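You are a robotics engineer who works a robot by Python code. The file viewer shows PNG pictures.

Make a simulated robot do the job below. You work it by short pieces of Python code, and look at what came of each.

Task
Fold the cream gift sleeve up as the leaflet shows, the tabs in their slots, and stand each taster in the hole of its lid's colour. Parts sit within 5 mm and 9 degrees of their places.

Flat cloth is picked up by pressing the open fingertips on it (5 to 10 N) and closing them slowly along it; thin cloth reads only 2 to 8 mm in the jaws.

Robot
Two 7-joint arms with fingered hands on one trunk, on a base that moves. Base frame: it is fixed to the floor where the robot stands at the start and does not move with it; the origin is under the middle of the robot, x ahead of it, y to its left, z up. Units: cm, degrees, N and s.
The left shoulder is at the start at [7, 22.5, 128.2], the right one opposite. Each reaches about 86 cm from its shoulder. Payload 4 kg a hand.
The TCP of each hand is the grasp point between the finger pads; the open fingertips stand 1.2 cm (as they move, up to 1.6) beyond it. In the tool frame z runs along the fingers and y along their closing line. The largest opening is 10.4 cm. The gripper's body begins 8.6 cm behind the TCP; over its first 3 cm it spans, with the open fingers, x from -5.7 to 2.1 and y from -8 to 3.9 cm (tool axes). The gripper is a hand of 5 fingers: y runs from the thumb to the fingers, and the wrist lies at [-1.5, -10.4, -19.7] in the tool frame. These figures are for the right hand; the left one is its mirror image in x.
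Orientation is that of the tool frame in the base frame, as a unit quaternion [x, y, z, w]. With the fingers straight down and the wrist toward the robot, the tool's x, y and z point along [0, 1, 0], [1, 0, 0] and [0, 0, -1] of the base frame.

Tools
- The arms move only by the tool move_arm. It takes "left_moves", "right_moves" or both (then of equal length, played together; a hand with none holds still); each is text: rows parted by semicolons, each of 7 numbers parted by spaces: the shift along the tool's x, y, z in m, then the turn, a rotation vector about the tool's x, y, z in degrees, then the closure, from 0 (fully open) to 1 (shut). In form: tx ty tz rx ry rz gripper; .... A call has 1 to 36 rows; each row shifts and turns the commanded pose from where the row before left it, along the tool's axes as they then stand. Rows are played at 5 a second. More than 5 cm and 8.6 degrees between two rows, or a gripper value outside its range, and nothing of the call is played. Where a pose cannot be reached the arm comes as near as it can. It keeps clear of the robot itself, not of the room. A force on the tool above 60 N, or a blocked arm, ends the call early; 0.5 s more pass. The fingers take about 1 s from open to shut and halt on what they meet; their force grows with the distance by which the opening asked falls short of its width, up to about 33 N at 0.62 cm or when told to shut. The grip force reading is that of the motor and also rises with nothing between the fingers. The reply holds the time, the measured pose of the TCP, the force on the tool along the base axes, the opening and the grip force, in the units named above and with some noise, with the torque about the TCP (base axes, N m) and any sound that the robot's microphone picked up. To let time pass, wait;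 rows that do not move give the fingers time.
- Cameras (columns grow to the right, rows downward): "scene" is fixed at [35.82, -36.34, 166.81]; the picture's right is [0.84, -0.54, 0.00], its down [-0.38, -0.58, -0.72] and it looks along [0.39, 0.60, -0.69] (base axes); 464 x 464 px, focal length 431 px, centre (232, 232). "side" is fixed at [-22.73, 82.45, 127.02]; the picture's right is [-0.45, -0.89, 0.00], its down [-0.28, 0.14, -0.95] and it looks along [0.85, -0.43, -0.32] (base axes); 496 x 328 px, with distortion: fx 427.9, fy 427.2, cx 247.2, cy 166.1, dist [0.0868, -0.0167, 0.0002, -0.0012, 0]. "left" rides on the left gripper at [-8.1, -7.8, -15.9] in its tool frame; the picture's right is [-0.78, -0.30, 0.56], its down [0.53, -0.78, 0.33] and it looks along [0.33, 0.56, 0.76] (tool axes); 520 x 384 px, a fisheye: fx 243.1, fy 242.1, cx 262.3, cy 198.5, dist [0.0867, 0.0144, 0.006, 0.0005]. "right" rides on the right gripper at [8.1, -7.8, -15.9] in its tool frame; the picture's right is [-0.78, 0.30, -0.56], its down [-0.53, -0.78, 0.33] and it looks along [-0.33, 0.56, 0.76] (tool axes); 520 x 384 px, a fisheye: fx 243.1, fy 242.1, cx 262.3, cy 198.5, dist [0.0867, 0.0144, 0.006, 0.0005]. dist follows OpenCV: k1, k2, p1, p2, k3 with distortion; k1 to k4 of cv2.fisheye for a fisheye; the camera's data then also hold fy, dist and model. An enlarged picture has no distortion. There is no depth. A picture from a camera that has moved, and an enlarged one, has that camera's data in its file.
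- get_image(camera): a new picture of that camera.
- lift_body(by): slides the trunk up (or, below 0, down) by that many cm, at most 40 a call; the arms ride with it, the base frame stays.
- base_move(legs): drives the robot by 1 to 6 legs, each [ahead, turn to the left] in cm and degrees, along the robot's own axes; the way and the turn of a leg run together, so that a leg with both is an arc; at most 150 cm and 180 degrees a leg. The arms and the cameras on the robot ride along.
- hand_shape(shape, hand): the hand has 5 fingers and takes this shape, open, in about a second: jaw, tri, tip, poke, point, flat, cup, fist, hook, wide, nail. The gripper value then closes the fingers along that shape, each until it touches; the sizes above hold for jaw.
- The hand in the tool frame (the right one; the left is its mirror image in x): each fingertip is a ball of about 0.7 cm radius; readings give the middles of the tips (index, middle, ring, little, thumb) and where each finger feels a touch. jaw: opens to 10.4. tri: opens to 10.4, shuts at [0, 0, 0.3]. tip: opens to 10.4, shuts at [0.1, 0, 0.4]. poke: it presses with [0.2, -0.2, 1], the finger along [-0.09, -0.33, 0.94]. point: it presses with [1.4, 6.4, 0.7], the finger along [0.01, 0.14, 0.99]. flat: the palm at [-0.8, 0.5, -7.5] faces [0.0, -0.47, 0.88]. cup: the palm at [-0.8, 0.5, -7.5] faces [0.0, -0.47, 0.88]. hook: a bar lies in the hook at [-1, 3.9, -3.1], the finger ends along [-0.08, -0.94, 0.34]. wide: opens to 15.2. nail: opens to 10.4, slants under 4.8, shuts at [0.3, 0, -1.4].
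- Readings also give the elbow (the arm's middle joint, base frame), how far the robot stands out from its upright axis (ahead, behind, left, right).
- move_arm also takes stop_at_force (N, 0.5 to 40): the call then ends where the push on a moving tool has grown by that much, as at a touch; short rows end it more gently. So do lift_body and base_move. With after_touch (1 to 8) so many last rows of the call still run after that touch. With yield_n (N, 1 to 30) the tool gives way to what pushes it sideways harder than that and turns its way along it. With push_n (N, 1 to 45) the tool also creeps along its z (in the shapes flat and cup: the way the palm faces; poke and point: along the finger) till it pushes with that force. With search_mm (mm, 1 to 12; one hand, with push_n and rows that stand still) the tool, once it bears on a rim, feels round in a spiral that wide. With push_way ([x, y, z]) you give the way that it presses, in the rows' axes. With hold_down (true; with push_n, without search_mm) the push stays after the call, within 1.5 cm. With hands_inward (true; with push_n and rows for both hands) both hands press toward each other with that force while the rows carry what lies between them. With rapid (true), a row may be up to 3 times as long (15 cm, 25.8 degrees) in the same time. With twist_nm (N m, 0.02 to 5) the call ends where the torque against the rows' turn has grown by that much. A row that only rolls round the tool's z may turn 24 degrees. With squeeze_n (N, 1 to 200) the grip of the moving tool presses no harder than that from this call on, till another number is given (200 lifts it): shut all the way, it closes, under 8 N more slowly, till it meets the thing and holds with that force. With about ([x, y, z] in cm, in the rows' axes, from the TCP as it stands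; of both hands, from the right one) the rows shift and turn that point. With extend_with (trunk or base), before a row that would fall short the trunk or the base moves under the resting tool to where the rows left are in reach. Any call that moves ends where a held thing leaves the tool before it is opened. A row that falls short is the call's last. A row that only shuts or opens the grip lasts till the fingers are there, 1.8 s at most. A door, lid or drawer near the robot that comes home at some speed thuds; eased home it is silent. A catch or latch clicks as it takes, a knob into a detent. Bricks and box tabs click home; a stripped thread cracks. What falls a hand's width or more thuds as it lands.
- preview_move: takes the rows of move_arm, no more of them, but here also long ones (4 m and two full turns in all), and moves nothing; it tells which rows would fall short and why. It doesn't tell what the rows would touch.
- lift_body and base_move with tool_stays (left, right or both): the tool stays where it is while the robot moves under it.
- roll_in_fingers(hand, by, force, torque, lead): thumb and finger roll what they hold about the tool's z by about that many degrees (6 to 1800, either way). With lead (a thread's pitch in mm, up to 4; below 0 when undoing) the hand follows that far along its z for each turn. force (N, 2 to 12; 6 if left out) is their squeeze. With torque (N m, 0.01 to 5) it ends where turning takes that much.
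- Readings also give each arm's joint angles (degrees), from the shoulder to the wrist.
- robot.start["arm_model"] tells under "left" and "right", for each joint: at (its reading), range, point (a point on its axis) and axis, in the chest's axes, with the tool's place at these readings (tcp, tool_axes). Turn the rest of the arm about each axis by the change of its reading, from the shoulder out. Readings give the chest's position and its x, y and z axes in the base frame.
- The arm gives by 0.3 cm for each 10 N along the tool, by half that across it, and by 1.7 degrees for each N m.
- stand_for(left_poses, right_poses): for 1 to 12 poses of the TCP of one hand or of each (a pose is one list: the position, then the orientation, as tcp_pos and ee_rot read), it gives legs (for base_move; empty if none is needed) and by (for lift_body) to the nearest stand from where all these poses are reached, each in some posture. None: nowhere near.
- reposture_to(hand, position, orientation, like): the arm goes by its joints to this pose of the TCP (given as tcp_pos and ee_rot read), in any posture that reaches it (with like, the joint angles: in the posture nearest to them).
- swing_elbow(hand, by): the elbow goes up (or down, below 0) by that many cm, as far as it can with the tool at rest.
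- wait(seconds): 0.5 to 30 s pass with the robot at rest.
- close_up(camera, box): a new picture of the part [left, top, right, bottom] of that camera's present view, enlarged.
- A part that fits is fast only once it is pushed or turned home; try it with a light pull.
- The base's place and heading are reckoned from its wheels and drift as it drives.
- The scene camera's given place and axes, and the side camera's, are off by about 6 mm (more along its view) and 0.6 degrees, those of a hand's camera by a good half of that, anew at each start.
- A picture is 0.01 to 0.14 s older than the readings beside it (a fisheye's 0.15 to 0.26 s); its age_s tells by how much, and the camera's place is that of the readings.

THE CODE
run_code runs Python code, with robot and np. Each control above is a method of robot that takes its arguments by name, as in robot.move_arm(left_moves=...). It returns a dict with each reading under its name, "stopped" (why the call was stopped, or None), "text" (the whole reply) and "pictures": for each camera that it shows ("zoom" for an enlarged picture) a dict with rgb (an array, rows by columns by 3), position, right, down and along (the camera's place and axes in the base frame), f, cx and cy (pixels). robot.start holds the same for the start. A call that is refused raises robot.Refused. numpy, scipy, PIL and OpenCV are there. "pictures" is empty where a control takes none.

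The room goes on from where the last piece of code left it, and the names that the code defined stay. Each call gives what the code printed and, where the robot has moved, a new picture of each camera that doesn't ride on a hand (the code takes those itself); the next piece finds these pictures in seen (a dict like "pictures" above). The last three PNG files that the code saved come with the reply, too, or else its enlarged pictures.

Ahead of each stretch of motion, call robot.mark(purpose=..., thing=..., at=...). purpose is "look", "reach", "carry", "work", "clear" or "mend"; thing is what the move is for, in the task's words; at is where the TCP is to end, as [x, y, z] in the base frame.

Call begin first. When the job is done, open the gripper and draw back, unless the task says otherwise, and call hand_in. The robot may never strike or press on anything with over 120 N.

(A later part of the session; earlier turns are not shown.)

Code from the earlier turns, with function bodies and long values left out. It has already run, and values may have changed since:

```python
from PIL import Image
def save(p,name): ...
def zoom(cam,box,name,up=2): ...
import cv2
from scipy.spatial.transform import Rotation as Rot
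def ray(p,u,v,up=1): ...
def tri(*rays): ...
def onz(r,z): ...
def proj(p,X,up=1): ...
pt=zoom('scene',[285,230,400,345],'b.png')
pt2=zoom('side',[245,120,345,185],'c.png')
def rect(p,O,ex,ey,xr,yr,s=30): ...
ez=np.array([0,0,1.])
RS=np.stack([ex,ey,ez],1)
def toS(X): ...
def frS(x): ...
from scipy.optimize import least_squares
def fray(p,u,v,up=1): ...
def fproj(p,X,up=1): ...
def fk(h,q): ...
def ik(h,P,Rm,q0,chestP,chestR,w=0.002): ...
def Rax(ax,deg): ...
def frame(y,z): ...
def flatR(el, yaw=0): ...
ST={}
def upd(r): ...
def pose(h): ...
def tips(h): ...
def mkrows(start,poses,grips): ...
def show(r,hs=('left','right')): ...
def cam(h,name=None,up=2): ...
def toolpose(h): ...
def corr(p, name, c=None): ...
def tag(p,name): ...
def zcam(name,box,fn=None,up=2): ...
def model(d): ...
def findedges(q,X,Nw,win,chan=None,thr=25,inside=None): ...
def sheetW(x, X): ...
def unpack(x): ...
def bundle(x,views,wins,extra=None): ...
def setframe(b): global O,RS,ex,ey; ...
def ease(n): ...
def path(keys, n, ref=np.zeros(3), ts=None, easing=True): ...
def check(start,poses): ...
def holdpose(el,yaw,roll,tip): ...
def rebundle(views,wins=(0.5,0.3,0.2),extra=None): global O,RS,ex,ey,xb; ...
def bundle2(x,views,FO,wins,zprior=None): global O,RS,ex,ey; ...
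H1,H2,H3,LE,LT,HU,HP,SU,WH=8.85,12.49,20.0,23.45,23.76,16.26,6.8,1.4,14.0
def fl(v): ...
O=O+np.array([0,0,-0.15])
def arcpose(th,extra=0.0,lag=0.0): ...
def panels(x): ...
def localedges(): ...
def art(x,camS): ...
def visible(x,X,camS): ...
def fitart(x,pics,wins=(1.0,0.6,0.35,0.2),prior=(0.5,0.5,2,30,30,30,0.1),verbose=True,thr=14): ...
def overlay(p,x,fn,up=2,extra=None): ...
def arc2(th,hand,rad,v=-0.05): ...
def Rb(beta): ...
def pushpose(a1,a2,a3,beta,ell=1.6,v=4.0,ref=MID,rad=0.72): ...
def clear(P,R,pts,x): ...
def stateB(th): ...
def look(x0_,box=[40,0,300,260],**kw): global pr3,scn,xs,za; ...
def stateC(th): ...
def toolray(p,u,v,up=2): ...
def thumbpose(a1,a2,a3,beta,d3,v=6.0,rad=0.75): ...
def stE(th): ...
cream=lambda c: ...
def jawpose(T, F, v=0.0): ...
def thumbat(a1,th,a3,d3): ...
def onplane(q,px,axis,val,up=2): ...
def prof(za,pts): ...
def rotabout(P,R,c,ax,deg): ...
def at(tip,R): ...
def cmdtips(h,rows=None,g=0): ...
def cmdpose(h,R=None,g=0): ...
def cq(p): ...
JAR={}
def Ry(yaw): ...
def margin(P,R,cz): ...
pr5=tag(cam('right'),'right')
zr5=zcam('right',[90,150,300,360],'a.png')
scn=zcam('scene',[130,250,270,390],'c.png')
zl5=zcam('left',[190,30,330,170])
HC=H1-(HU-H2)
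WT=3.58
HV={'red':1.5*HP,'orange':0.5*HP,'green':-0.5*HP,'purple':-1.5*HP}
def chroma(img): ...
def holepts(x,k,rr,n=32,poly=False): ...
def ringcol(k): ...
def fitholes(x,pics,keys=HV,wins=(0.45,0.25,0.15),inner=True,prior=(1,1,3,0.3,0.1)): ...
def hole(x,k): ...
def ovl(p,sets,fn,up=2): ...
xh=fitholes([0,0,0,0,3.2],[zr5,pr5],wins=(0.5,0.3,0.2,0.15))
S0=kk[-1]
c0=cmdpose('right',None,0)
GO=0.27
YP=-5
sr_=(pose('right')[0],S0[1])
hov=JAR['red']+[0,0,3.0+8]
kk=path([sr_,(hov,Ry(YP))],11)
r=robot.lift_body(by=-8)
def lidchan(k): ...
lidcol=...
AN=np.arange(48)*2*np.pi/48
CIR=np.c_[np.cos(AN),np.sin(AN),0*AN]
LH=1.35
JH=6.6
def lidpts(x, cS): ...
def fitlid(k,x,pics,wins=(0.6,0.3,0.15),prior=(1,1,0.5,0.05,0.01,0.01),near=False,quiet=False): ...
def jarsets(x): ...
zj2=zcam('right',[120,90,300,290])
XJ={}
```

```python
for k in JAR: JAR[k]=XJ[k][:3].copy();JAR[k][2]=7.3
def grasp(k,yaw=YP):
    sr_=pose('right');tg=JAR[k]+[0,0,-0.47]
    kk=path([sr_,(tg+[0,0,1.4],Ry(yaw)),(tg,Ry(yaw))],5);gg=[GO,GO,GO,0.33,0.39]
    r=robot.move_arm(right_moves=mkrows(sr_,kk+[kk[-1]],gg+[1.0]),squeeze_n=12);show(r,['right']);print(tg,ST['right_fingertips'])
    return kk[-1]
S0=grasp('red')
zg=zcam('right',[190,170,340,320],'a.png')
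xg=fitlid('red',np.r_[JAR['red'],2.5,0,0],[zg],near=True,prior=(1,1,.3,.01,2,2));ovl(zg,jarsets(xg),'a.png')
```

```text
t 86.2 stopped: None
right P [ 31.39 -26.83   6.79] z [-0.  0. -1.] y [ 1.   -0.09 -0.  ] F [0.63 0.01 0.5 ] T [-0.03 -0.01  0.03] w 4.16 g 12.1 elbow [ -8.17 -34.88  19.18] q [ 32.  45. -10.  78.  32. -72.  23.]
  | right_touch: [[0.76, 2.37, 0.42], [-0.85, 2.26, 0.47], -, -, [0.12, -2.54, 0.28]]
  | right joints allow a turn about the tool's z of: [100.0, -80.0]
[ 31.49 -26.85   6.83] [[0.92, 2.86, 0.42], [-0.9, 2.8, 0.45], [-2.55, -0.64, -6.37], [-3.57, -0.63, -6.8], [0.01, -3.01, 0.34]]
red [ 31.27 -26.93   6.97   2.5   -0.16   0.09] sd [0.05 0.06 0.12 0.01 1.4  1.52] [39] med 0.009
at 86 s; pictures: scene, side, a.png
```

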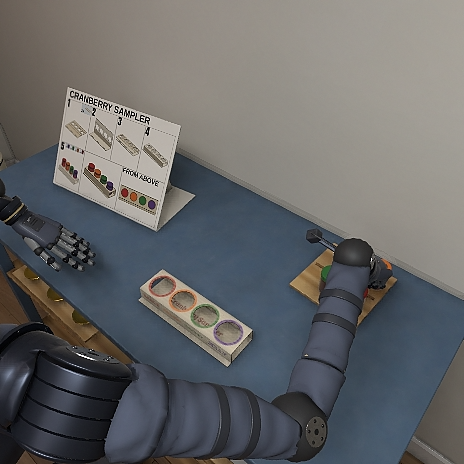

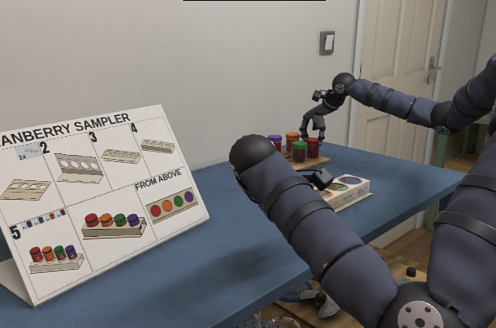

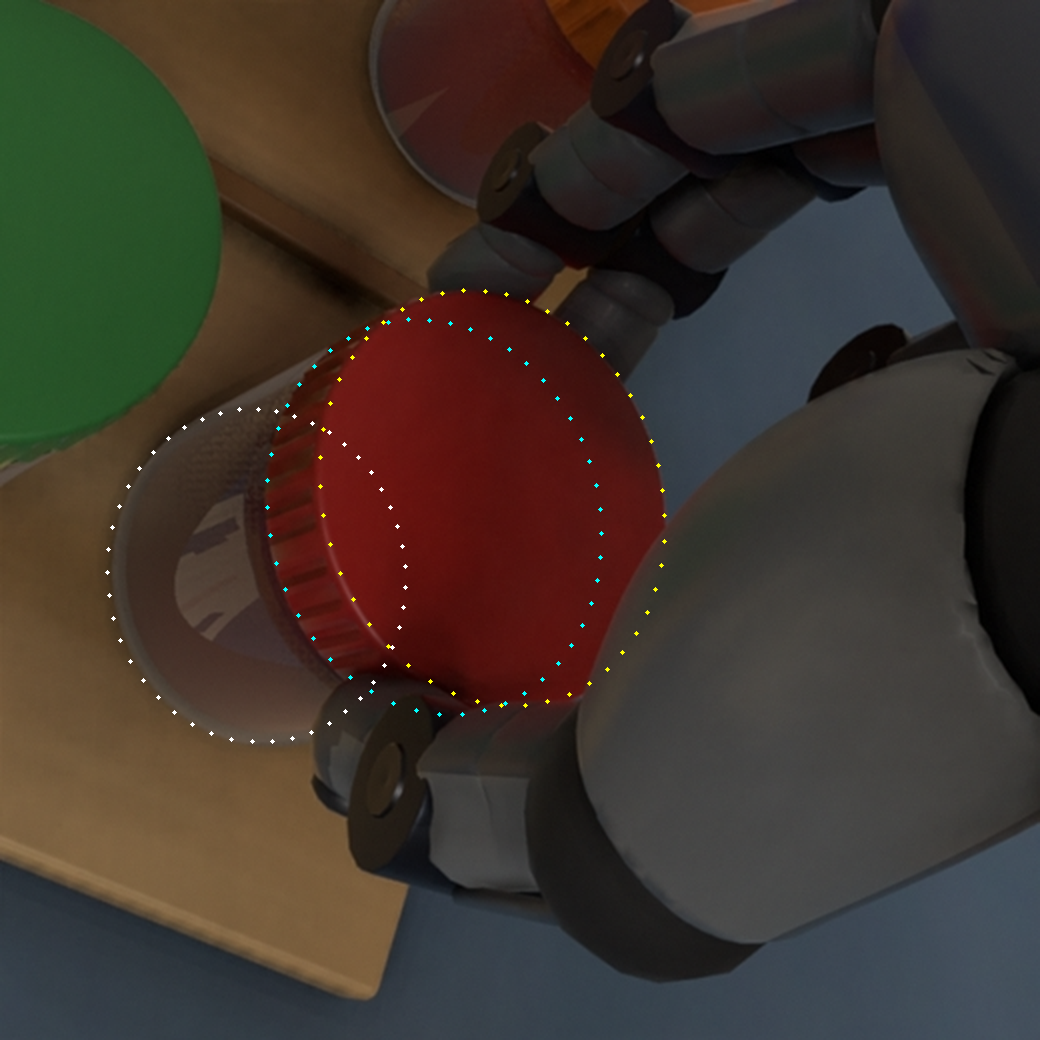

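```python
YH=15
def inhand(k,zg):
    x=fitlid(k,np.r_[JAR[k],2.5,0,0],[zg],near=True,prior=(1,1,.02,.05,.3,.3));P,R=pose('right');off=R.T@(x[:3]-P);print('lid in tool',off);return off
OFF=inhand('red',zg)
placed=[];left_on=['orange','green','purple']
def carry(k,OFF,via,n=18):
    sr_=pose('right');Rh=Ry(YH);H=hole(xh,k);end=np.array([H[0],H[1],WT+0.75+JH])-Rh@OFF
    keys=[sr_]+[(np.array(p,float),Ry(y)) for p,y in via]+[(end,Rh)]
    kk=path(keys,n);print(check(sr_,kk))
    for P,R in kk:
        c=P+R@OFF;bot=c[2]-JH
        d=[np.hypot(*(c-JAR[j])[:2])-5 for j in left_on if j!=k and bot<7.6]+[np.hypot(*(c-hole(xh,j))[:2])-5 for j in placed]
        print('(%.1f %.1f bot %.1f gap %.1f)'%(c[0],c[1],bot,min(d+[99])),end=' ')
    print();return sr_,kk
sr_,kk=carry('red',OFF,[((31.0,-26.9,8.6),YP),((24.5,-24.5,11.3),-2),((12,-2,12.0),9)])
R_=mkrows(sr_,kk,1);print(robot.preview_move(right_moves=R_)['text'].split('\n')[0])
```

```text
red [ 31.13 -26.74   7.3    2.44  -0.     0.  ] sd [0.02 0.02 0.02 0.01 0.3  0.3 ] [39] med 0.008
lid in tool [ 0.06 -0.27 -0.51]
(np.float64(4.04), np.float64(1.56))
(30.9 -26.8 bot 2.0 gap 1.7) (30.2 -26.7 bot 3.1 gap 1.7) (28.3 -26.2 bot 4.1 gap 1.9) (25.6 -25.1 bot 5.0 gap 2.8) (23.4 -23.8 bot 5.3 gap 4.0) (21.5 -21.8 bot 5.5 gap 5.3) (19.7 -19.1 bot 5.6 gap 7.0) (18.0 -15.8 bot 5.7 gap 9.3) (16.4 -12.2 bot 5.8 gap 12.2) (14.8 -8.5 bot 5.9 gap 15.5) (13.2 -4.9 bot 5.9 gap 18.9) (11.6 -1.8 bot 5.9 gap 22.2) (10.1 1.0 bot 5.8 gap 25.2) (8.6 3.6 bot 5.5 gap 28.1) (7.4 5.8 bot 5.1 gap 30.6) (6.3 7.7 bot 4.8 gap 32.7) (5.5 9.2 bot 4.5 gap 34.3) (5.0 10.2 bot 4.3 gap 35.4) 
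every row is in reach
at 86 s; pictures: scene, side
```

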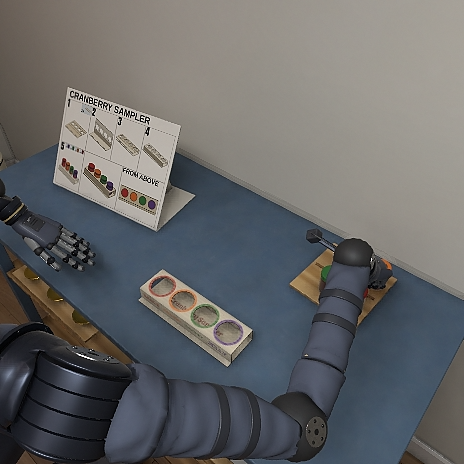

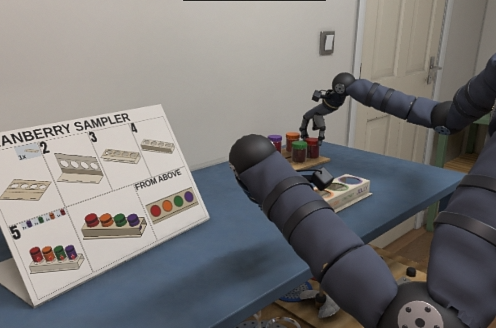

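```python
OFF=np.array([0.0,-0.15,-0.5])
sr_,kk=carry('red',OFF,[((31.1,-26.85,8.6),YP),((24.5,-24.5,11.3),-2),((12,-2,12.0),9)],n=20)
H=hole(xh,'red');robot.mark(purpose='carry',thing='red taster',at=fl(frS([H[0],H[1],JH-0.5])))
r=robot.move_arm(right_moves=mkrows(sr_,kk,1));show(r,['right']);print(kk[-1][0])
def hovercheck(k,OFF):
    global zg,zl,scn,xhh,xg
    P,R=pose('right');c=P+R@OFF
    zg=zcam('right',[150,150,330,330]);pf=tag(cam('right'),'right')
    a=fproj(cq(tag(cam('left'),'left')),frS(c-[0,0,4]));zl=zcam('left',[a[0]-45,max(0,a[1]-45),a[0]+45,max(0,a[1]-45)+90])
    a=fproj(cq(tag(cam('scene'),'scene')),frS(c-[0,0,4]));scn=zcam('scene',[a[0]-39,a[1]-39,a[0]+39,a[1]+39])
    xhh=fitholes(xh,[zg,pf],keys=[j for j in HV if j not in placed],prior=(.5,.5,1,0.1,0.01))
    xg=fitlid(k,np.r_[c,2.48,0,0],[zg],near=True,prior=(1,1,.1,.03,.3,.3))
    print('hole',hole(xhh,k),'was',hole(xh,k),'lid',xg[:3],'by TCP',c)
    for p,fn in((zg,'a.png'),(zl,'b.png'),(scn,'c.png')): ovl(p,jarsets(xg)+[(holepts(xhh,k,2.68,poly=True)[0],(0,255,0))],fn)
hovercheck('red',OFF)
```

```text
(np.float64(3.66), np.float64(1.41))
(31.1 -26.8 bot 1.8 gap 1.7) (30.7 -26.8 bot 2.9 gap 1.7) (29.3 -26.5 bot 3.8 gap 1.7) (26.9 -25.7 bot 4.7 gap 2.2) (24.5 -24.6 bot 5.2 gap 3.4) (22.7 -23.2 bot 5.3 gap 4.4) (21.0 -21.1 bot 5.5 gap 5.6) (19.4 -18.6 bot 5.6 gap 7.3) (17.9 -15.6 bot 5.7 gap 9.5) (16.5 -12.3 bot 5.8 gap 12.1) (15.1 -8.9 bot 5.9 gap 15.0) (13.7 -5.6 bot 5.9 gap 18.1) (12.2 -2.7 bot 5.9 gap 21.1) (10.8 -0.1 bot 5.8 gap 24.0) (9.4 2.3 bot 5.6 gap 26.6) (8.2 4.5 bot 5.3 gap 29.1) (7.1 6.5 bot 5.0 gap 31.2) (6.2 8.1 bot 4.7 gap 33.0) (5.5 9.3 bot 4.5 gap 34.4) (5.0 10.2 bot 4.3 gap 35.4) 
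t 90.7 stopped: None
right P [ 4.84 10.04 10.25] z [ 0.01 -0.01 -1.  ] y [0.96 0.26 0.  ] F [ 0.35 -0.21 -1.1 ] T [0.03 0.   0.03] w 4.13 g 12.6 elbow [ -8.74 -19.48  12.18] q [  34.   17.  -45.  121.    8. -109.   51.]
  | right_touch: [[0.73, 2.34, 0.44], [-0.8, 2.33, 0.38], -, -, [0.05, -2.43, 0.34]]
  | right joints allow a turn about the tool's z of: [10.0, -240.0]
[ 5.13 10.2  10.43]
du dv yaw dw ro [ 0.02 -0.08  1.3  -0.22  3.2 ] sd [0.02 0.02 0.08 0.03 0.01] [('r', 0, 20), ('r', 1, 10), ('o', 0, 12), ('o', 1, 6), ('g', 0, 7), ('r', 0, 20), ('r', 1, 9), ('o', 0, 13), ('o', 1, 6), ('g', 0, 13), ('g', 1, 4), ('p', 0, 16)] med 0.026
red [ 4.53 10.18 10.71  2.45  0.   -0.02] sd [0.06 0.04 0.09 0.02 0.3  0.3 ] [37] med 0.012
hole [ 4.87 10.12  3.36] was [ 4.99 10.16  3.59] lid [ 4.53 10.18 10.71] by TCP [ 4.7  10.   10.75]
at 91 s; pictures: scene, side, a.png, b.png, c.png
```

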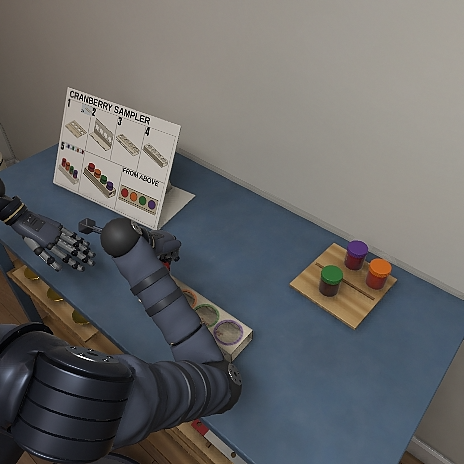

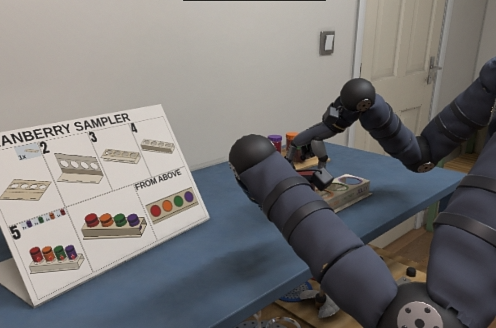

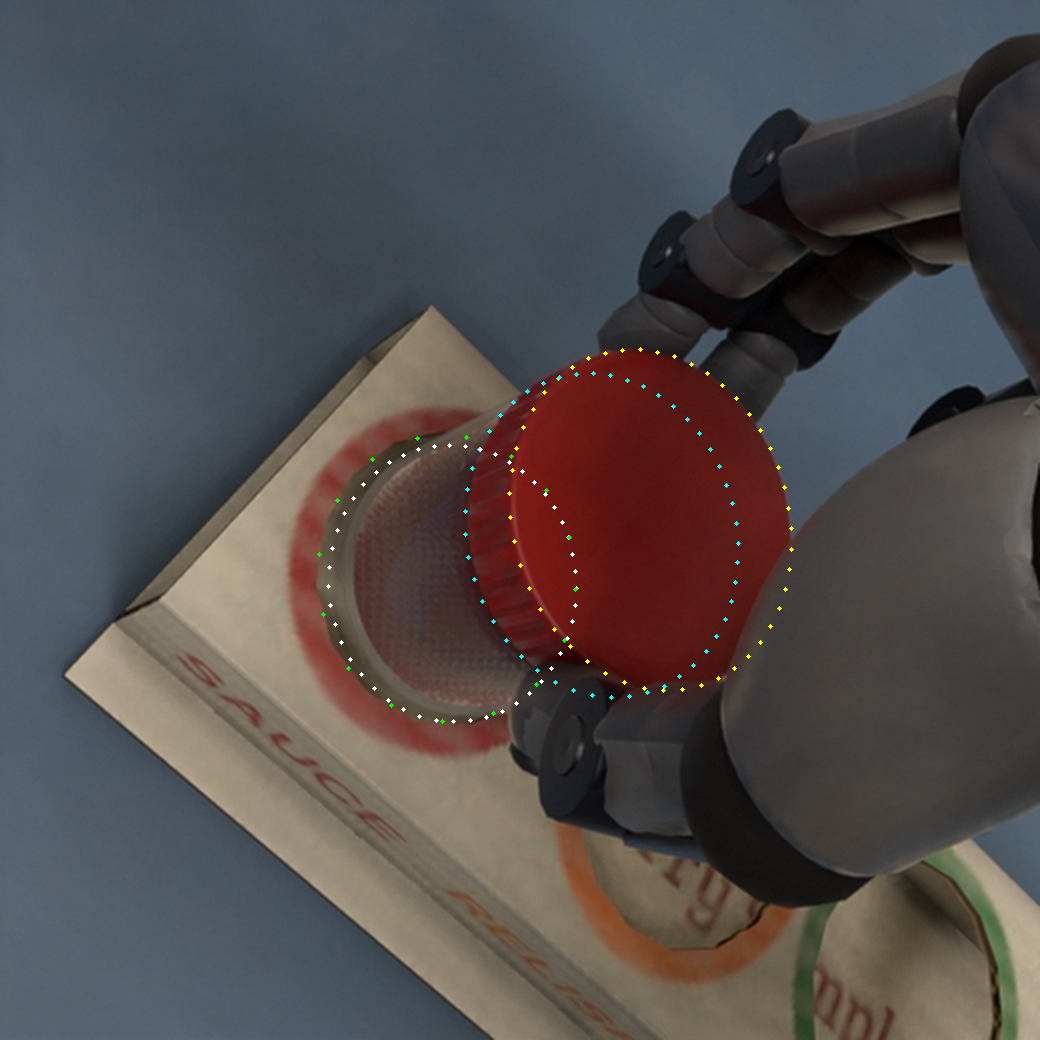

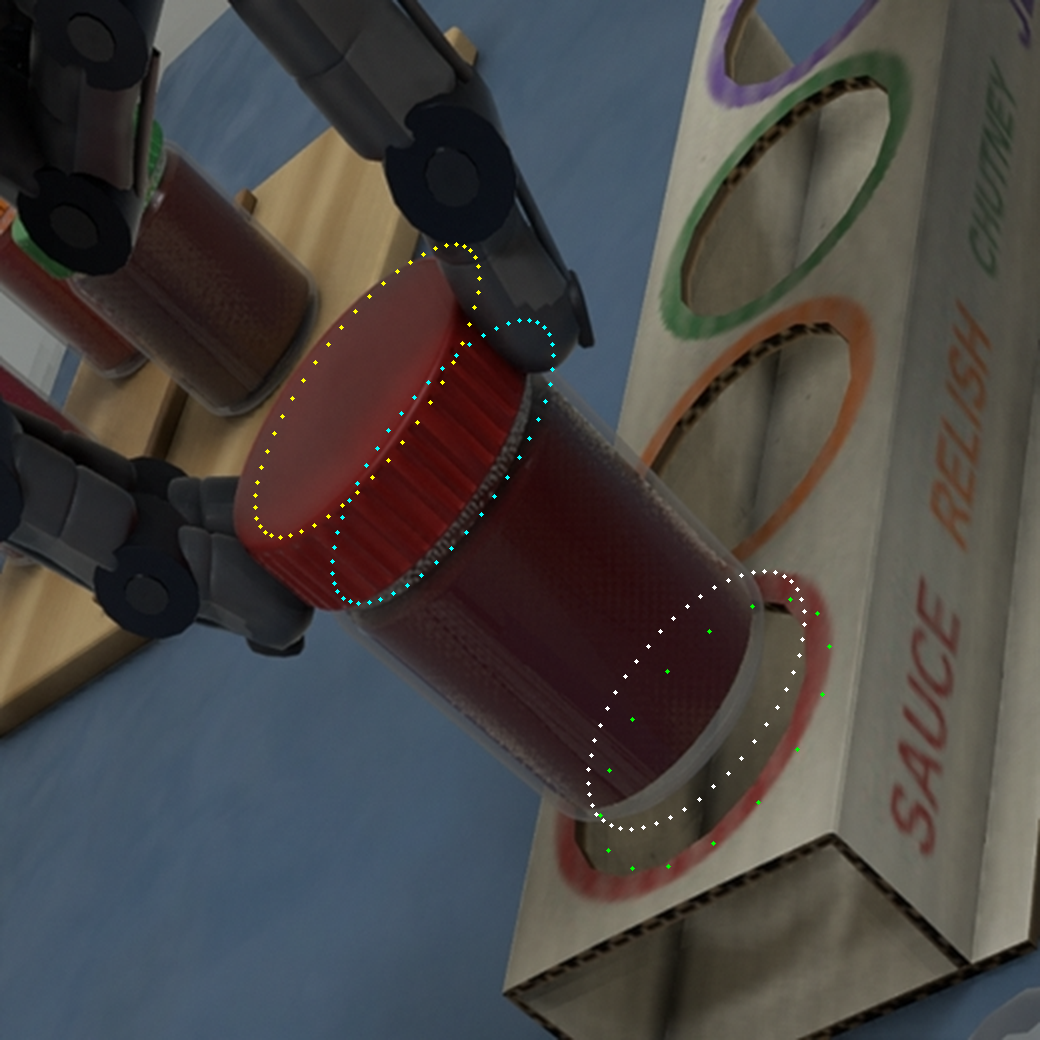

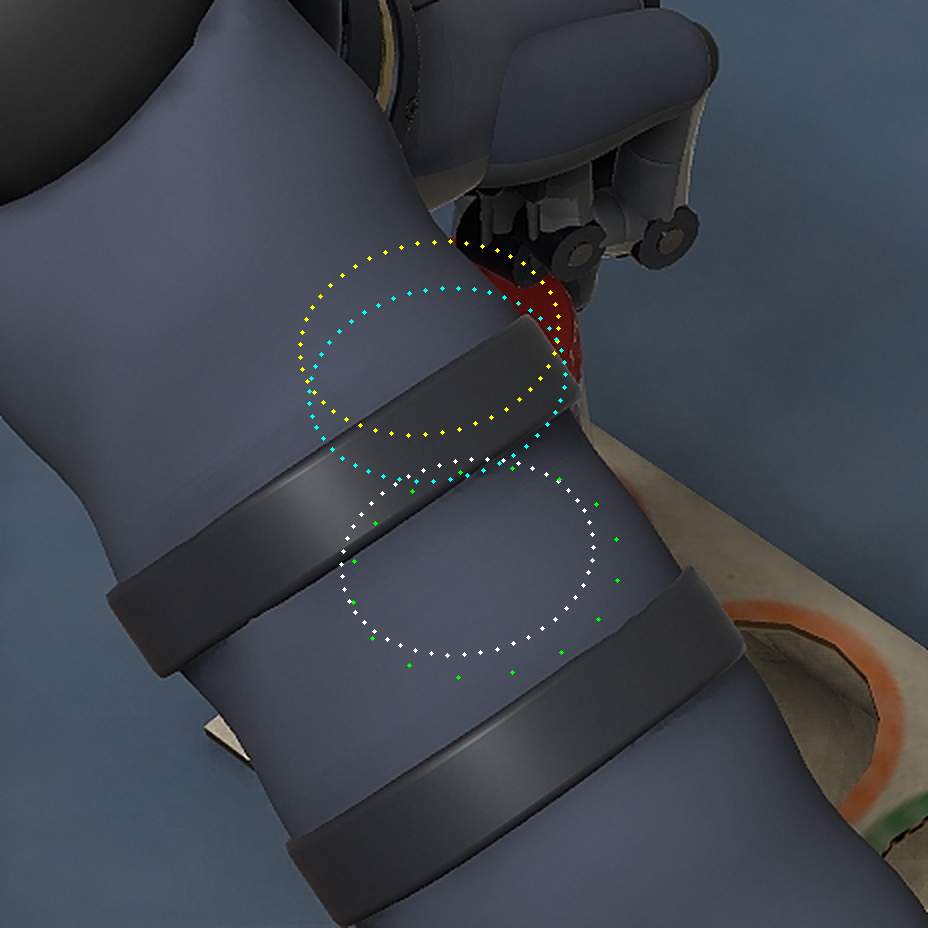

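```python
def jampts(x,cS,rj,dj,lay=None):
    Q=Rot.from_rotvec(np.radians([x[4],x[5],0])).as_matrix();ax_=Q[:,2]
    if lay is None:
        d=Q.T@(cS-x[:3]);a0=np.arctan2(d[1],d[0]);da=np.arccos(rj/np.hypot(d[0],d[1]))
        lay=[(a0+s*da,dp,0) for s in(-1,1) for dp in np.arange(2.2,5.6,0.3)]+[(a,None,1) for a in a0+np.linspace(-da*0.85,da*0.85,15)]
    X=[];N=[];T=[]
    for a,dp,b in lay:
        n=Q@np.array([np.cos(a),np.sin(a),0]);X.append(x[:3]+rj*n-(dj if b else dp)*ax_)
        N.append(-ax_ if b else n);T.append(np.cross(n,ax_) if b else ax_)
    return np.array(X),np.array(N),np.array(T),lay
jamchan=lambda img: 255*(img[...,0]-img[...,1])/(img[...,0]+img[...,1]+10)*2-img[...,1]*0.7
def jointfit(k,c0,pics,wins=(0.5,0.3,0.18,0.12),tilt=1.5):
    # y: holes(4) lid(6) jam radius, jam depth, right camera shift(3)
    y=np.r_[xh[:4],c0,2.48,0,0,2.28,6.2,0,0,0];y0=y.copy();pri=np.array([.5,.5,1,.1,.7,.7,.3,.03,tilt,tilt,.1,.25,.25,.25,.25])
    def camq(p,y):
        q=cq(p)
        if p['name']=='right': q['position']=q['position']+RS@y[12:15]
        return q
    for win in wins:
        E=[]
        for p in pics:
            q=camq(p,y);cS=toS(q['position']);px=max(1.5,win*q['f']/np.linalg.norm(y[4:7]-cS));xj=y[4:10];hx=np.r_[y[:4],3.205]
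            for j in HV:
                for typ in((0,1) if j not in placed else (0,)):
                    X,N=holepts(hx,j,3.205 if typ==0 else 2.68,poly=typ==1)
                    if ((O+X@RS.T-q['position'])@q['along']).min()<2: continue
                    d=X-cS;ok=np.ones(len(X),bool)
                    for cc_,lo,hi in [(xj[:3],xj[2]-JH,xj[2])]+[(hole(hx,m),3.6,JH) for m in placed]:
                        for hh in np.linspace(lo,hi,12): ok&=np.hypot(*(cS+d*((hh-cS[2])/d[:,2:3])-cc_)[:,:2].T)>2.62
                    if typ==1: ok&=np.sum((cS-X)*N,1)>0
                    sel=np.where(ok)[0]
                    if len(sel)<2: continue
                    i,e,n=findedges(q,O+X[sel]@RS.T,(N if typ==0 else -N)[sel]@RS.T,px,chan=chroma,thr=15,inside=ringcol(j))
                    if len(i): E.append((p,'h',(j,typ),sel[i],e,n))
            X,N,far=lidpts(xj,cS);i,e,n=findedges(q,O+X[far]@RS.T,N[far]@RS.T,px,chan=lidchan(k),thr=20,inside=lambda c:lidchan(k)(c[None])[0]>25)
            if len(i): E.append((p,'l',far,np.where(far)[0][i],e,n))
            nr=~far;i,e,n=findedges(q,O+X[nr]@RS.T,np.array([np.tile(-ez,(nr.sum(),1)),np.cross(N[nr],ez)@RS.T]),px,chan=lidchan(k),thr=20,inside=lambda c:lidchan(k)(c[None])[0]>25)
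            if len(i): E.append((p,'l',far,np.where(nr)[0][i],e,n))
            X,N,T,lay=jampts(xj,cS,y[10],y[11]);i,e,n=findedges(q,O+X@RS.T,np.array([N@RS.T,T@RS.T]),px,chan=jamchan,thr=12,inside=lambda c:c[0]>1.12*c[1])
            if len(i): E.append((p,'j',lay,i,e,n))
        def f(y):
            res=[(y-y0)/pri];xj=y[4:10];hx=np.r_[y[:4],3.205]
            for p,t,a,i,e,n in E:
                q=camq(p,y);cS=toS(q['position'])
                if t=='h': X=holepts(hx,a[0],3.205 if a[1]==0 else 2.68,poly=a[1]==1)[0]
                elif t=='l':
                    Q=Rot.from_rotvec(np.radians([xj[4],xj[5],0])).as_matrix();X=xj[:3]+xj[3]*CIR@Q.T-np.where(a,0.04,1.3)[:,None]*Q[:,2]
                else: X=jampts(xj,cS,y[10],y[11],a)[0]
                rr=np.sum((fproj(q,O+X[i]@RS.T)-e)*n,1)*np.linalg.norm(X[i]-cS,axis=1)/q['f']/0.04;res.append(np.sign(rr)*np.sqrt(2*np.log1p(rr**2/2))*0.6)
            return np.concatenate(res)
        s=least_squares(f,y);y=s.x
    xj=y[4:10];hx=np.r_[y[:4],3.205];Q=Rot.from_rotvec(np.radians([xj[4],xj[5],0])).as_matrix();bot=xj[:3]-JH*Q[:,2];H=hole(hx,k)
    print('holes',y[:4],'lid',xj,'jam',y[10:12],'cam',y[12:],'med',round(float(np.median(abs(s.fun[15:]))/0.6*0.04),3),[(p['name'][0],t,len(i)) for p,t,a,i,e,n in E if t!='h'])
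    print('hole',H,'foot',bot,'hole-foot',H-bot,'hole-lid',(H-xj[:3])[:2])
    for p,fn in zip(pics,('a.png','b.png')):
        q=camq(p,y);im=np.array(Image.fromarray(p['rgb']).resize((1040,1040),Image.LANCZOS))
        for X,col in jarsets(xj)[:2]+[(holepts(hx,k,2.68,poly=True)[0],(0,255,0)),(jampts(xj,toS(q['position']),y[10],y[11])[0],(255,255,255))]:
            for a in fproj(q,O+np.array(X)@RS.T,2): cv2.circle(im,(int(round(a[0])),int(round(a[1]))),2,col,-1)
        Image.fromarray(im).save(fn)
    return y,H,bot
P,R=pose('right')
y,H,bot=jointfit('red',P+R@OFF+[0.1,0.1,0],[zg,zl])
```

```text
holes [0.25 0.08 1.17 0.05] lid [ 4.84 10.34 10.86  2.45  0.27 -0.46] jam [2.24 6.14] cam [0.28 0.17 0.21] med 0.014 [('r', 'l', 22), ('r', 'l', 15), ('r', 'j', 31), ('l', 'l', 16), ('l', 'l', 19), ('l', 'j', 23)]
hole [ 5.12 10.28  3.63] foot [ 4.89 10.37  4.26] hole-foot [ 0.23 -0.1  -0.63] hole-lid [ 0.28 -0.07]
at 91 s; pictures: a.png, b.png
```

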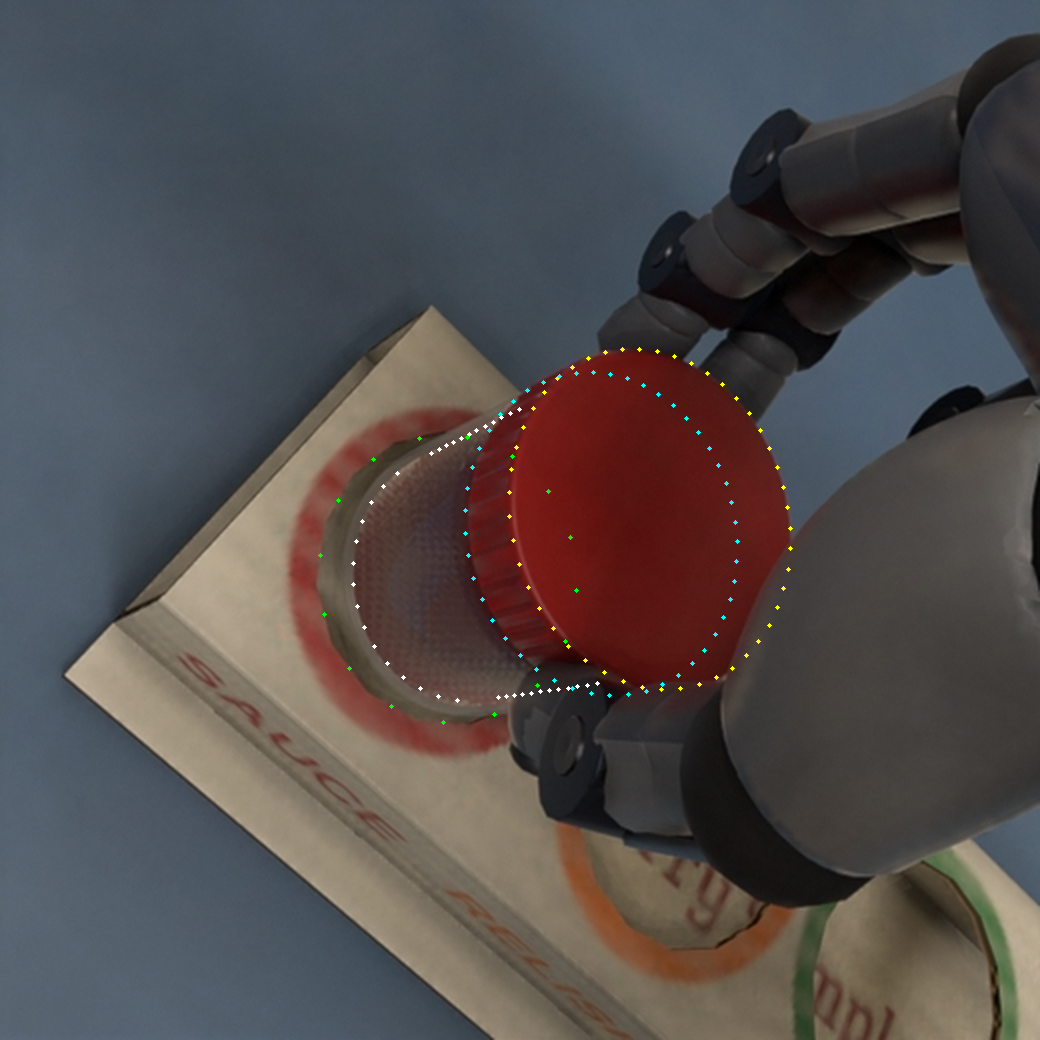

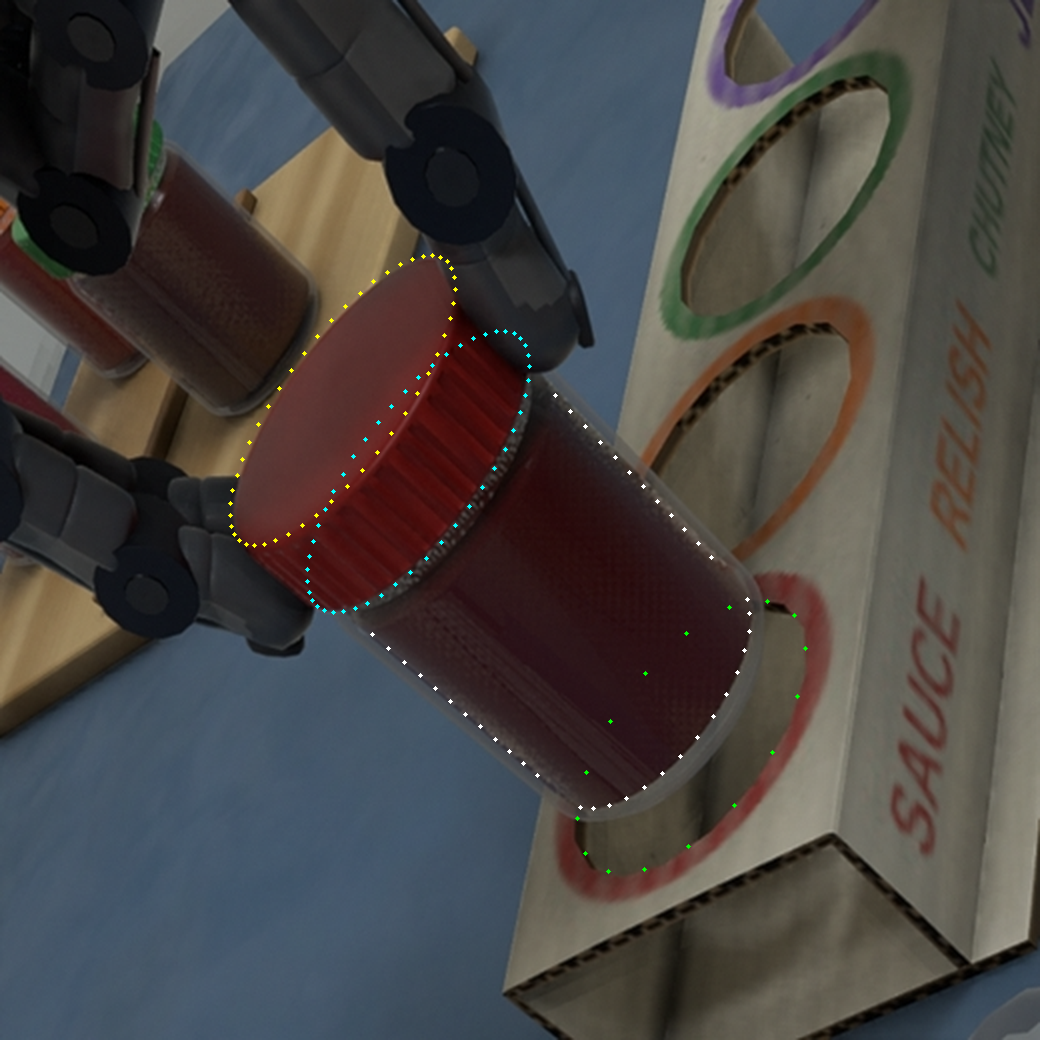

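```python
def relrows(d_list,g=1):
    R=pose('right')[1];return '; '.join('%.5f %.5f %.5f 0 0 0 %.3f'%(*(R.T@np.array(d,float)/100),gi) for d,gi in zip(d_list,[g]*len(d_list) if np.isscalar(g) else g))
def shots(k,OFF):
    P,R=pose('right');c=P+R@OFF
    zg=zcam('right',[150,150,330,330])
    a=fproj(cq(tag(cam('left'),'left')),frS(c-[0,0,4]));zl=zcam('left',[a[0]-45,max(0,a[1]-45),a[0]+45,max(0,a[1]-45)+90]);return c,[zg,zl]
def lower(k,OFF,d):
    # d: correction (du,dv); goes on down only if the foot is then centred
    r=robot.move_arm(right_moves=relrows([(d[0]*0.6,d[1]*0.6,-0.15),(d[0]*0.4,d[1]*0.4,-0.2)]));upd(r)
    c,pics=shots(k,OFF);y,H,bot=jointfit(k,c+[0.1,0.15,0.1],pics);e=(H-bot)[:2]*0.7+(H-y[4:7])[:2]*0.3
    if np.hypot(*e)>0.17: print('not centred',e);return None
    rows=[(e[0],e[1],-0.3)]+[(0,0,-0.5)]*7+[(0,0,-0.25)]*4
    r=robot.move_arm(right_moves=relrows(rows),stop_at_force=4);show(r,['right']);return r
r=lower('red',OFF,(0.25,-0.09))
c,pics=shots('red',OFF);Image.fromarray(pics[1]['rgb']).resize((1040,1040)).save('c.png')
```

```text
holes [0.23 0.09 1.12 0.06] lid [ 5.08 10.22 10.55  2.46  0.03 -0.71] jam [2.24 6.16] cam [0.27 0.26 0.08] med 0.016 [('r', 'l', 22), ('r', 'l', 16), ('r', 'j', 35), ('l', 'l', 17), ('l', 'l', 19), ('l', 'j', 24)]
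hole [ 5.11 10.29  3.64] foot [ 5.16 10.22  3.95] hole-foot [-0.05  0.07 -0.31] hole-lid [0.03 0.07]
t 94.2 stopped: stopped in row 11 (right hand): the force on the tool changed by as much as was asked; the commanded pose now lies on the row's line, as far along as the tool got
right P [ 5.15 10.07  6.04] z [ 0.01 -0.01 -1.  ] y [0.96 0.26 0.  ] F [-0.63 -0.01 -1.3 ] T [ 0.01 -0.01  0.  ] w 4.16 g 11.9 elbow [-10.29 -20.72  11.16] q [  29.   18.  -46.  118.    5. -102.   52.]
  | right_touch: [[0.66, 2.27, 0.36], [-0.84, 2.35, 0.39], -, -, [0.0, -2.52, 0.39]]
  | right joints allow a turn about the tool's z of: [20.0, -240.0]
  | stopped in row 11 (right hand): the force on the tool changed by as much as was asked; the commanded pose now lies on the row's line, as far along as the tool got
at 94 s; pictures: scene, side, a.png, b.png, c.png
```

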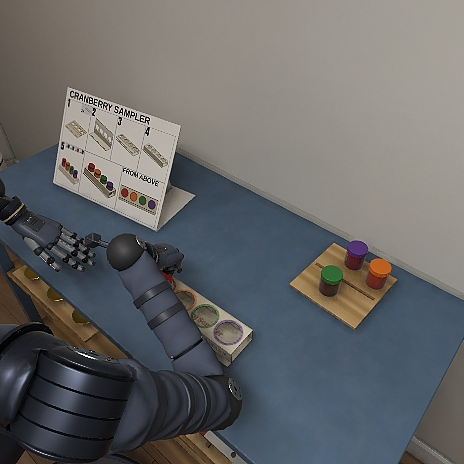

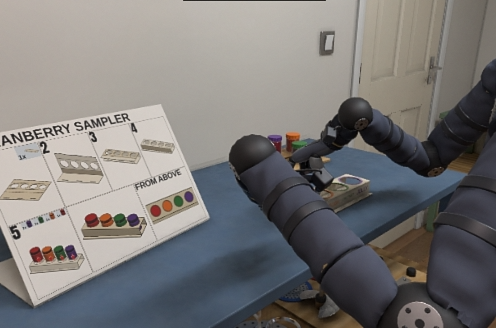

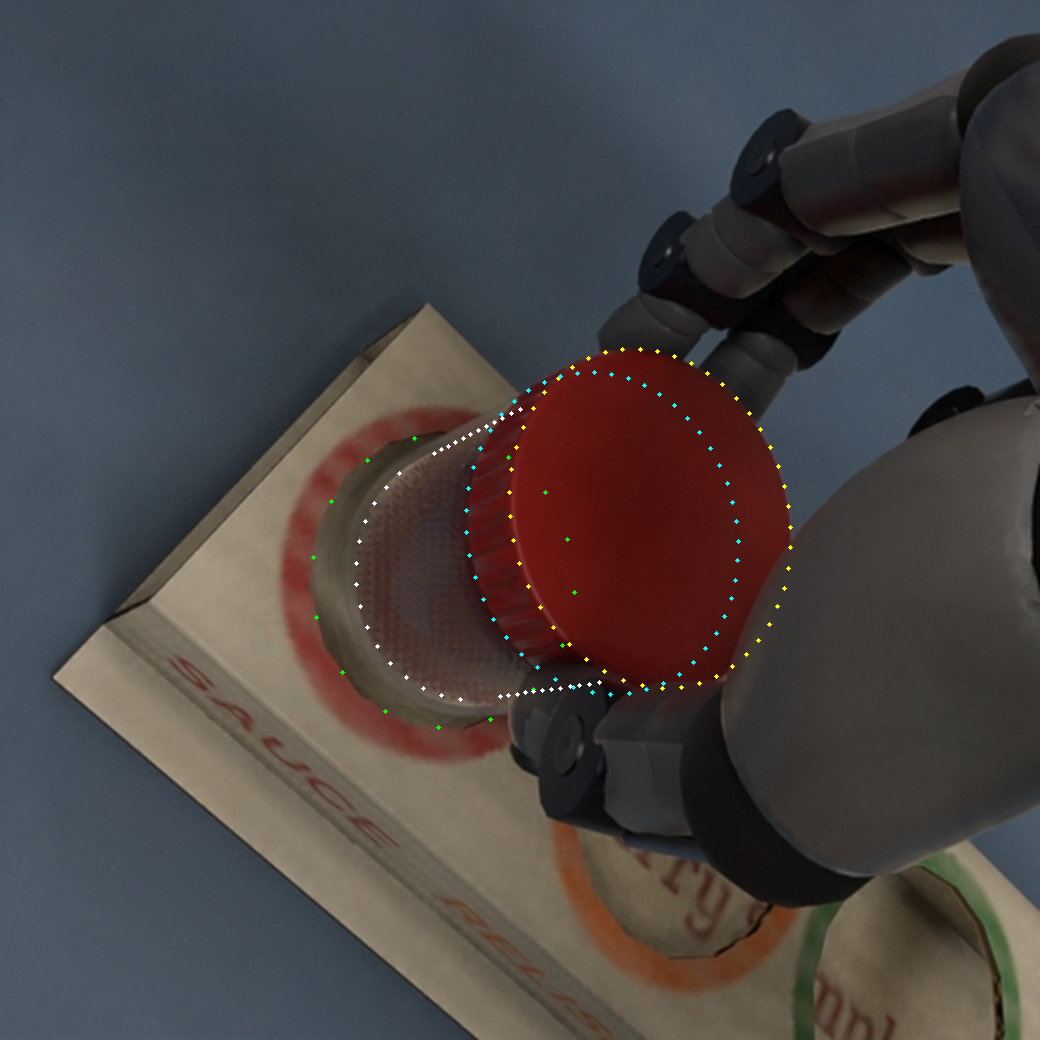

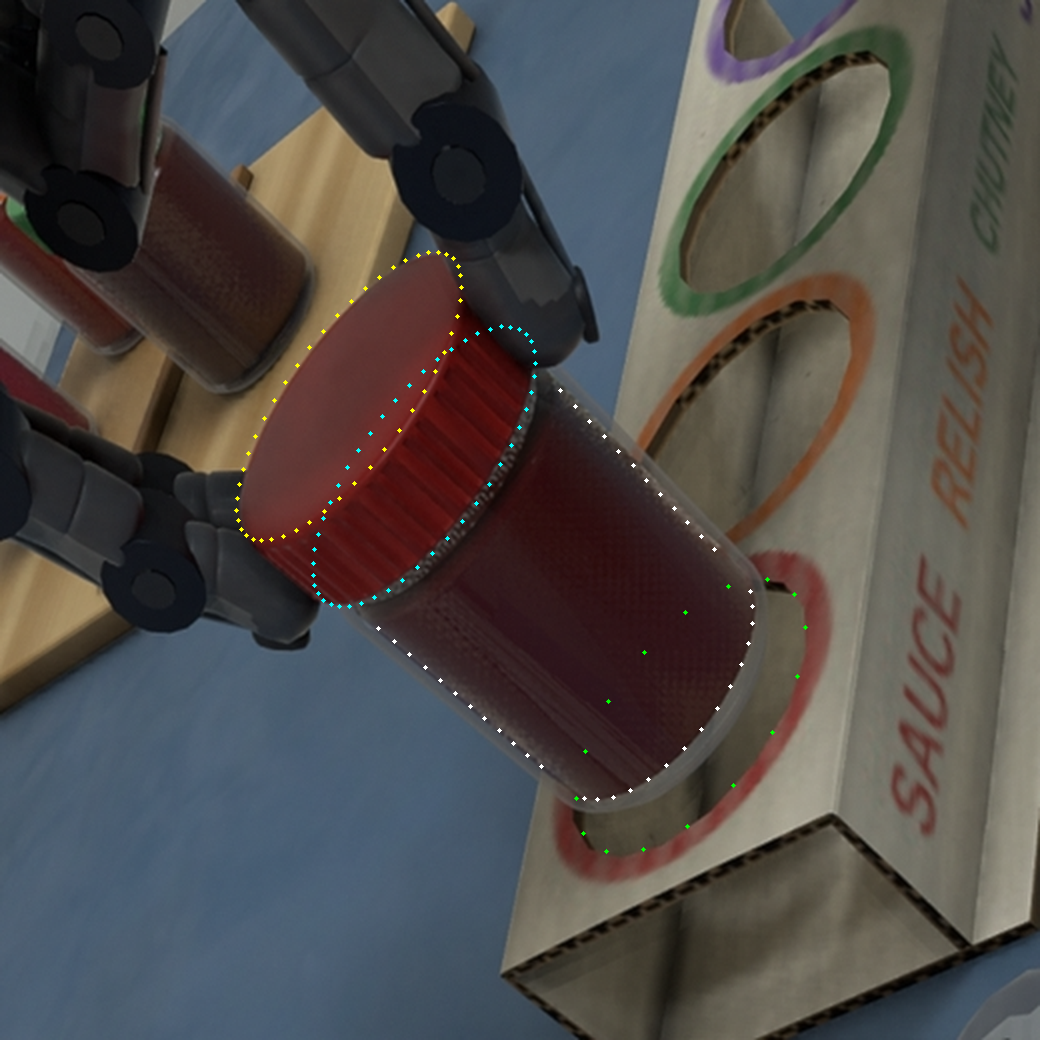

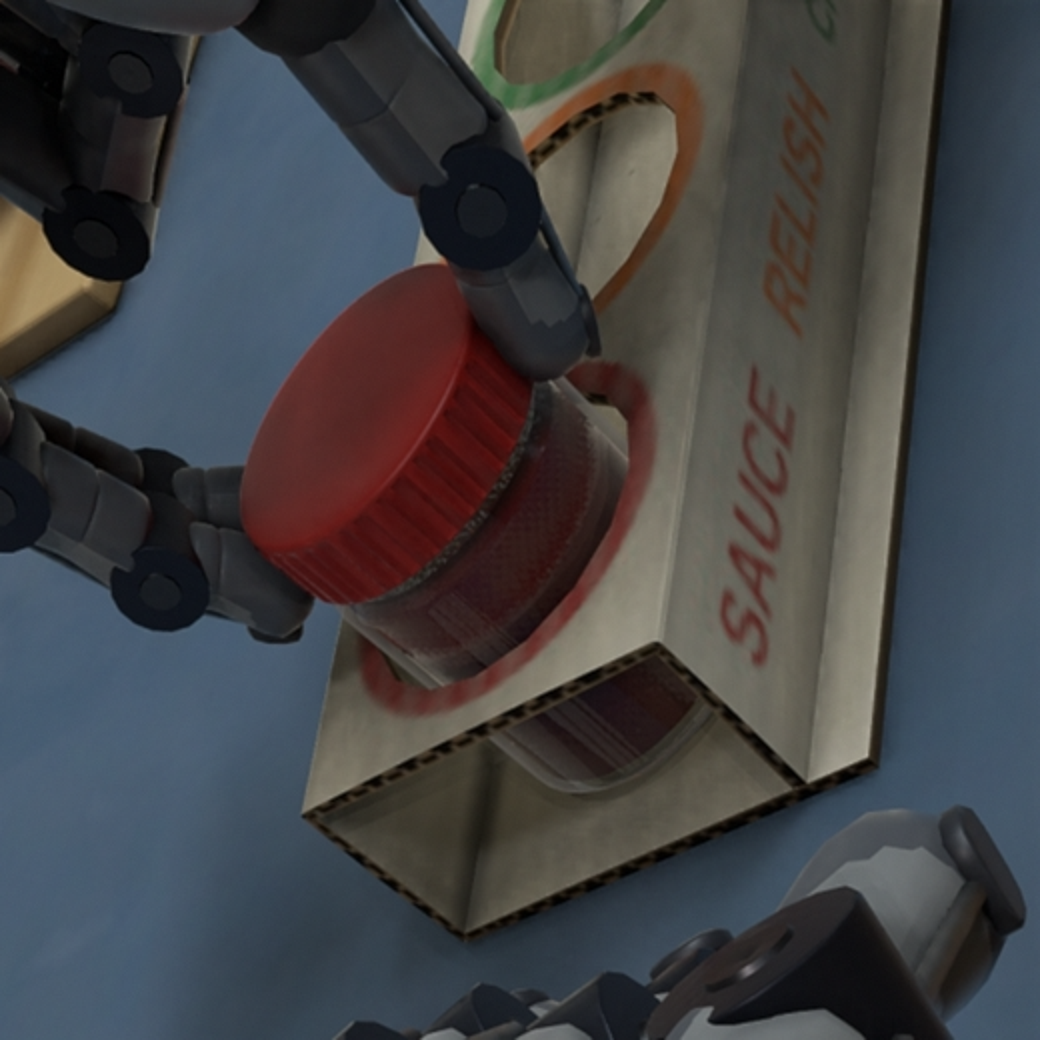

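```python
def release_and_go(k,nxt,go=GO,n=20,yaw=YP):
    sr_=pose('right');up=sr_[0]+[0,0,3.2]
    robot.mark(purpose='clear',thing=k+' taster',at=fl(frS(up)))
    r=robot.move_arm(right_moves='0 0 0 0 0 0 %.3f'%go);upd(r);sr_=pose('right')
    hov=JAR[nxt]+[0,0,3.0];mid=up*0.45+hov*0.55;mid[2]=12.0
    kk=path([sr_,(up+[0.3,-0.2,0],Ry(YH-1)),(mid,Ry((YH+yaw)/2)),(hov,Ry(yaw))],n,ts=[0,0.12,0.6,1]);print(check(sr_,kk),[np.round(P,1) for P,R in kk[:5]])
    robot.mark(purpose='reach',thing=nxt+' taster',at=fl(frS(JAR[nxt]+[0,0,-0.47])))
    r=robot.move_arm(right_moves=mkrows(sr_,kk,go));show(r,['right'])
    placed.append(k)
    z=zcam('right',[150,150,330,330]);x=fitlid(nxt,np.r_[JAR[nxt],2.48,0,0],[z],near=True,prior=(1,1,.05,.03,.01,.01));ovl(z,jarsets(x),'a.png')
    zcam('scene',[130,250,270,390],'b.png');return x
xo=release_and_go('red','orange');print(JAR['orange'])
```

```text
(np.float64(5.16), np.float64(1.6)) [array([ 5.1, 10. ,  6.6]), array([ 5.2, 10. ,  7.6]), array([5.3, 9.9, 8.7]), array([5.5, 9.8, 9.4]), array([6.3, 9.1, 9.9])]
Traceback (most recent call last):
  File "code57", line 13, in <module>
    xo=release_and_go('red','orange');print(JAR['orange'])
  File "code57", line 9, in release_and_go
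    r=robot.move_arm(right_moves=mkrows(sr_,kk,go));show(r,['right'])
Refused: row 9 steps farther than a row can; nothing moved
at 96 s; pictures: scene, side
```

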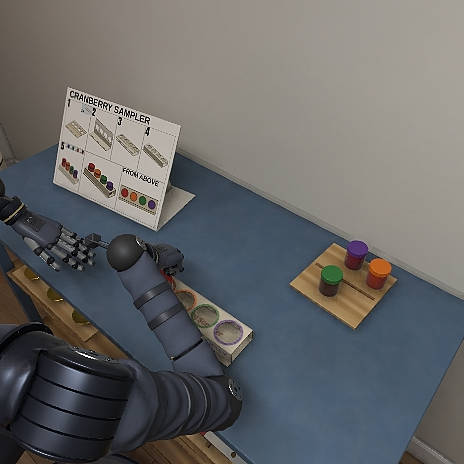

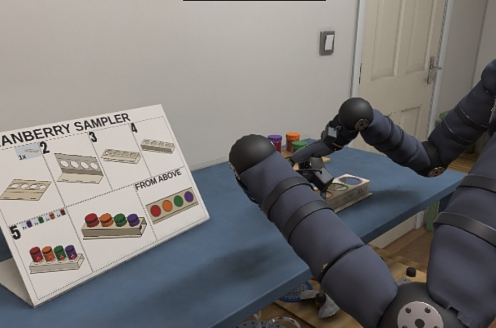

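```python
def go_next(nxt,go=GO,n=22,yaw=YP):
    sr_=pose('right');up=sr_[0]+[0,0,3.2]
    hov=JAR[nxt]+[0,0,3.0];mid=up*0.45+hov*0.55;mid[2]=12.0
    while True:
        kk=path([sr_,(up+[0.3,-0.2,0],Ry(YH-1)),(mid,Ry((YH+yaw)/2)),(hov,Ry(yaw))],n,ts=[0,0.11,0.58,1])
        if check(sr_,kk)[0]<4.7: break
        n+=1
    print(n,check(sr_,kk))
    robot.mark(purpose='reach',thing=nxt+' taster',at=fl(frS(JAR[nxt]+[0,0,-0.47])))
    r=robot.move_arm(right_moves=mkrows(sr_,kk,go));show(r,['right'])
    z=zcam('right',[150,150,330,330]);x=fitlid(nxt,np.r_[JAR[nxt],2.48,0,0],[z],near=True,prior=(1,1,.05,.03,.01,.01));ovl(z,jarsets(x),'a.png')
    zcam('scene',[130,250,270,390],'b.png');return x
placed.append('red')
xo=go_next('orange',n=20);print(JAR['orange'])
```

```text
23 (np.float64(4.56), np.float64(1.36))
t 100.8 stopped: None
right P [ 40.96 -27.92  10.17] z [ 0.  0. -1.] y [ 1.   -0.09  0.  ] F [ 0.1  -0.35 -0.3 ] T [ 0.01 -0.   -0.02] w 7.65 g 0.0 elbow [ -0.44 -28.53  25.86] q [ 59.  37. -17.  42.  29. -64.   7.]
  | right joints allow a turn about the tool's z of: [50.0, -30.0]
orange [ 41.09 -27.96   7.31   2.49   0.    -0.  ] sd [0.03 0.03 0.05 0.01 0.01 0.01] [43] med 0.006
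[ 40.95 -27.95   7.3 ]
at 101 s; pictures: scene, side, a.png, b.png
```

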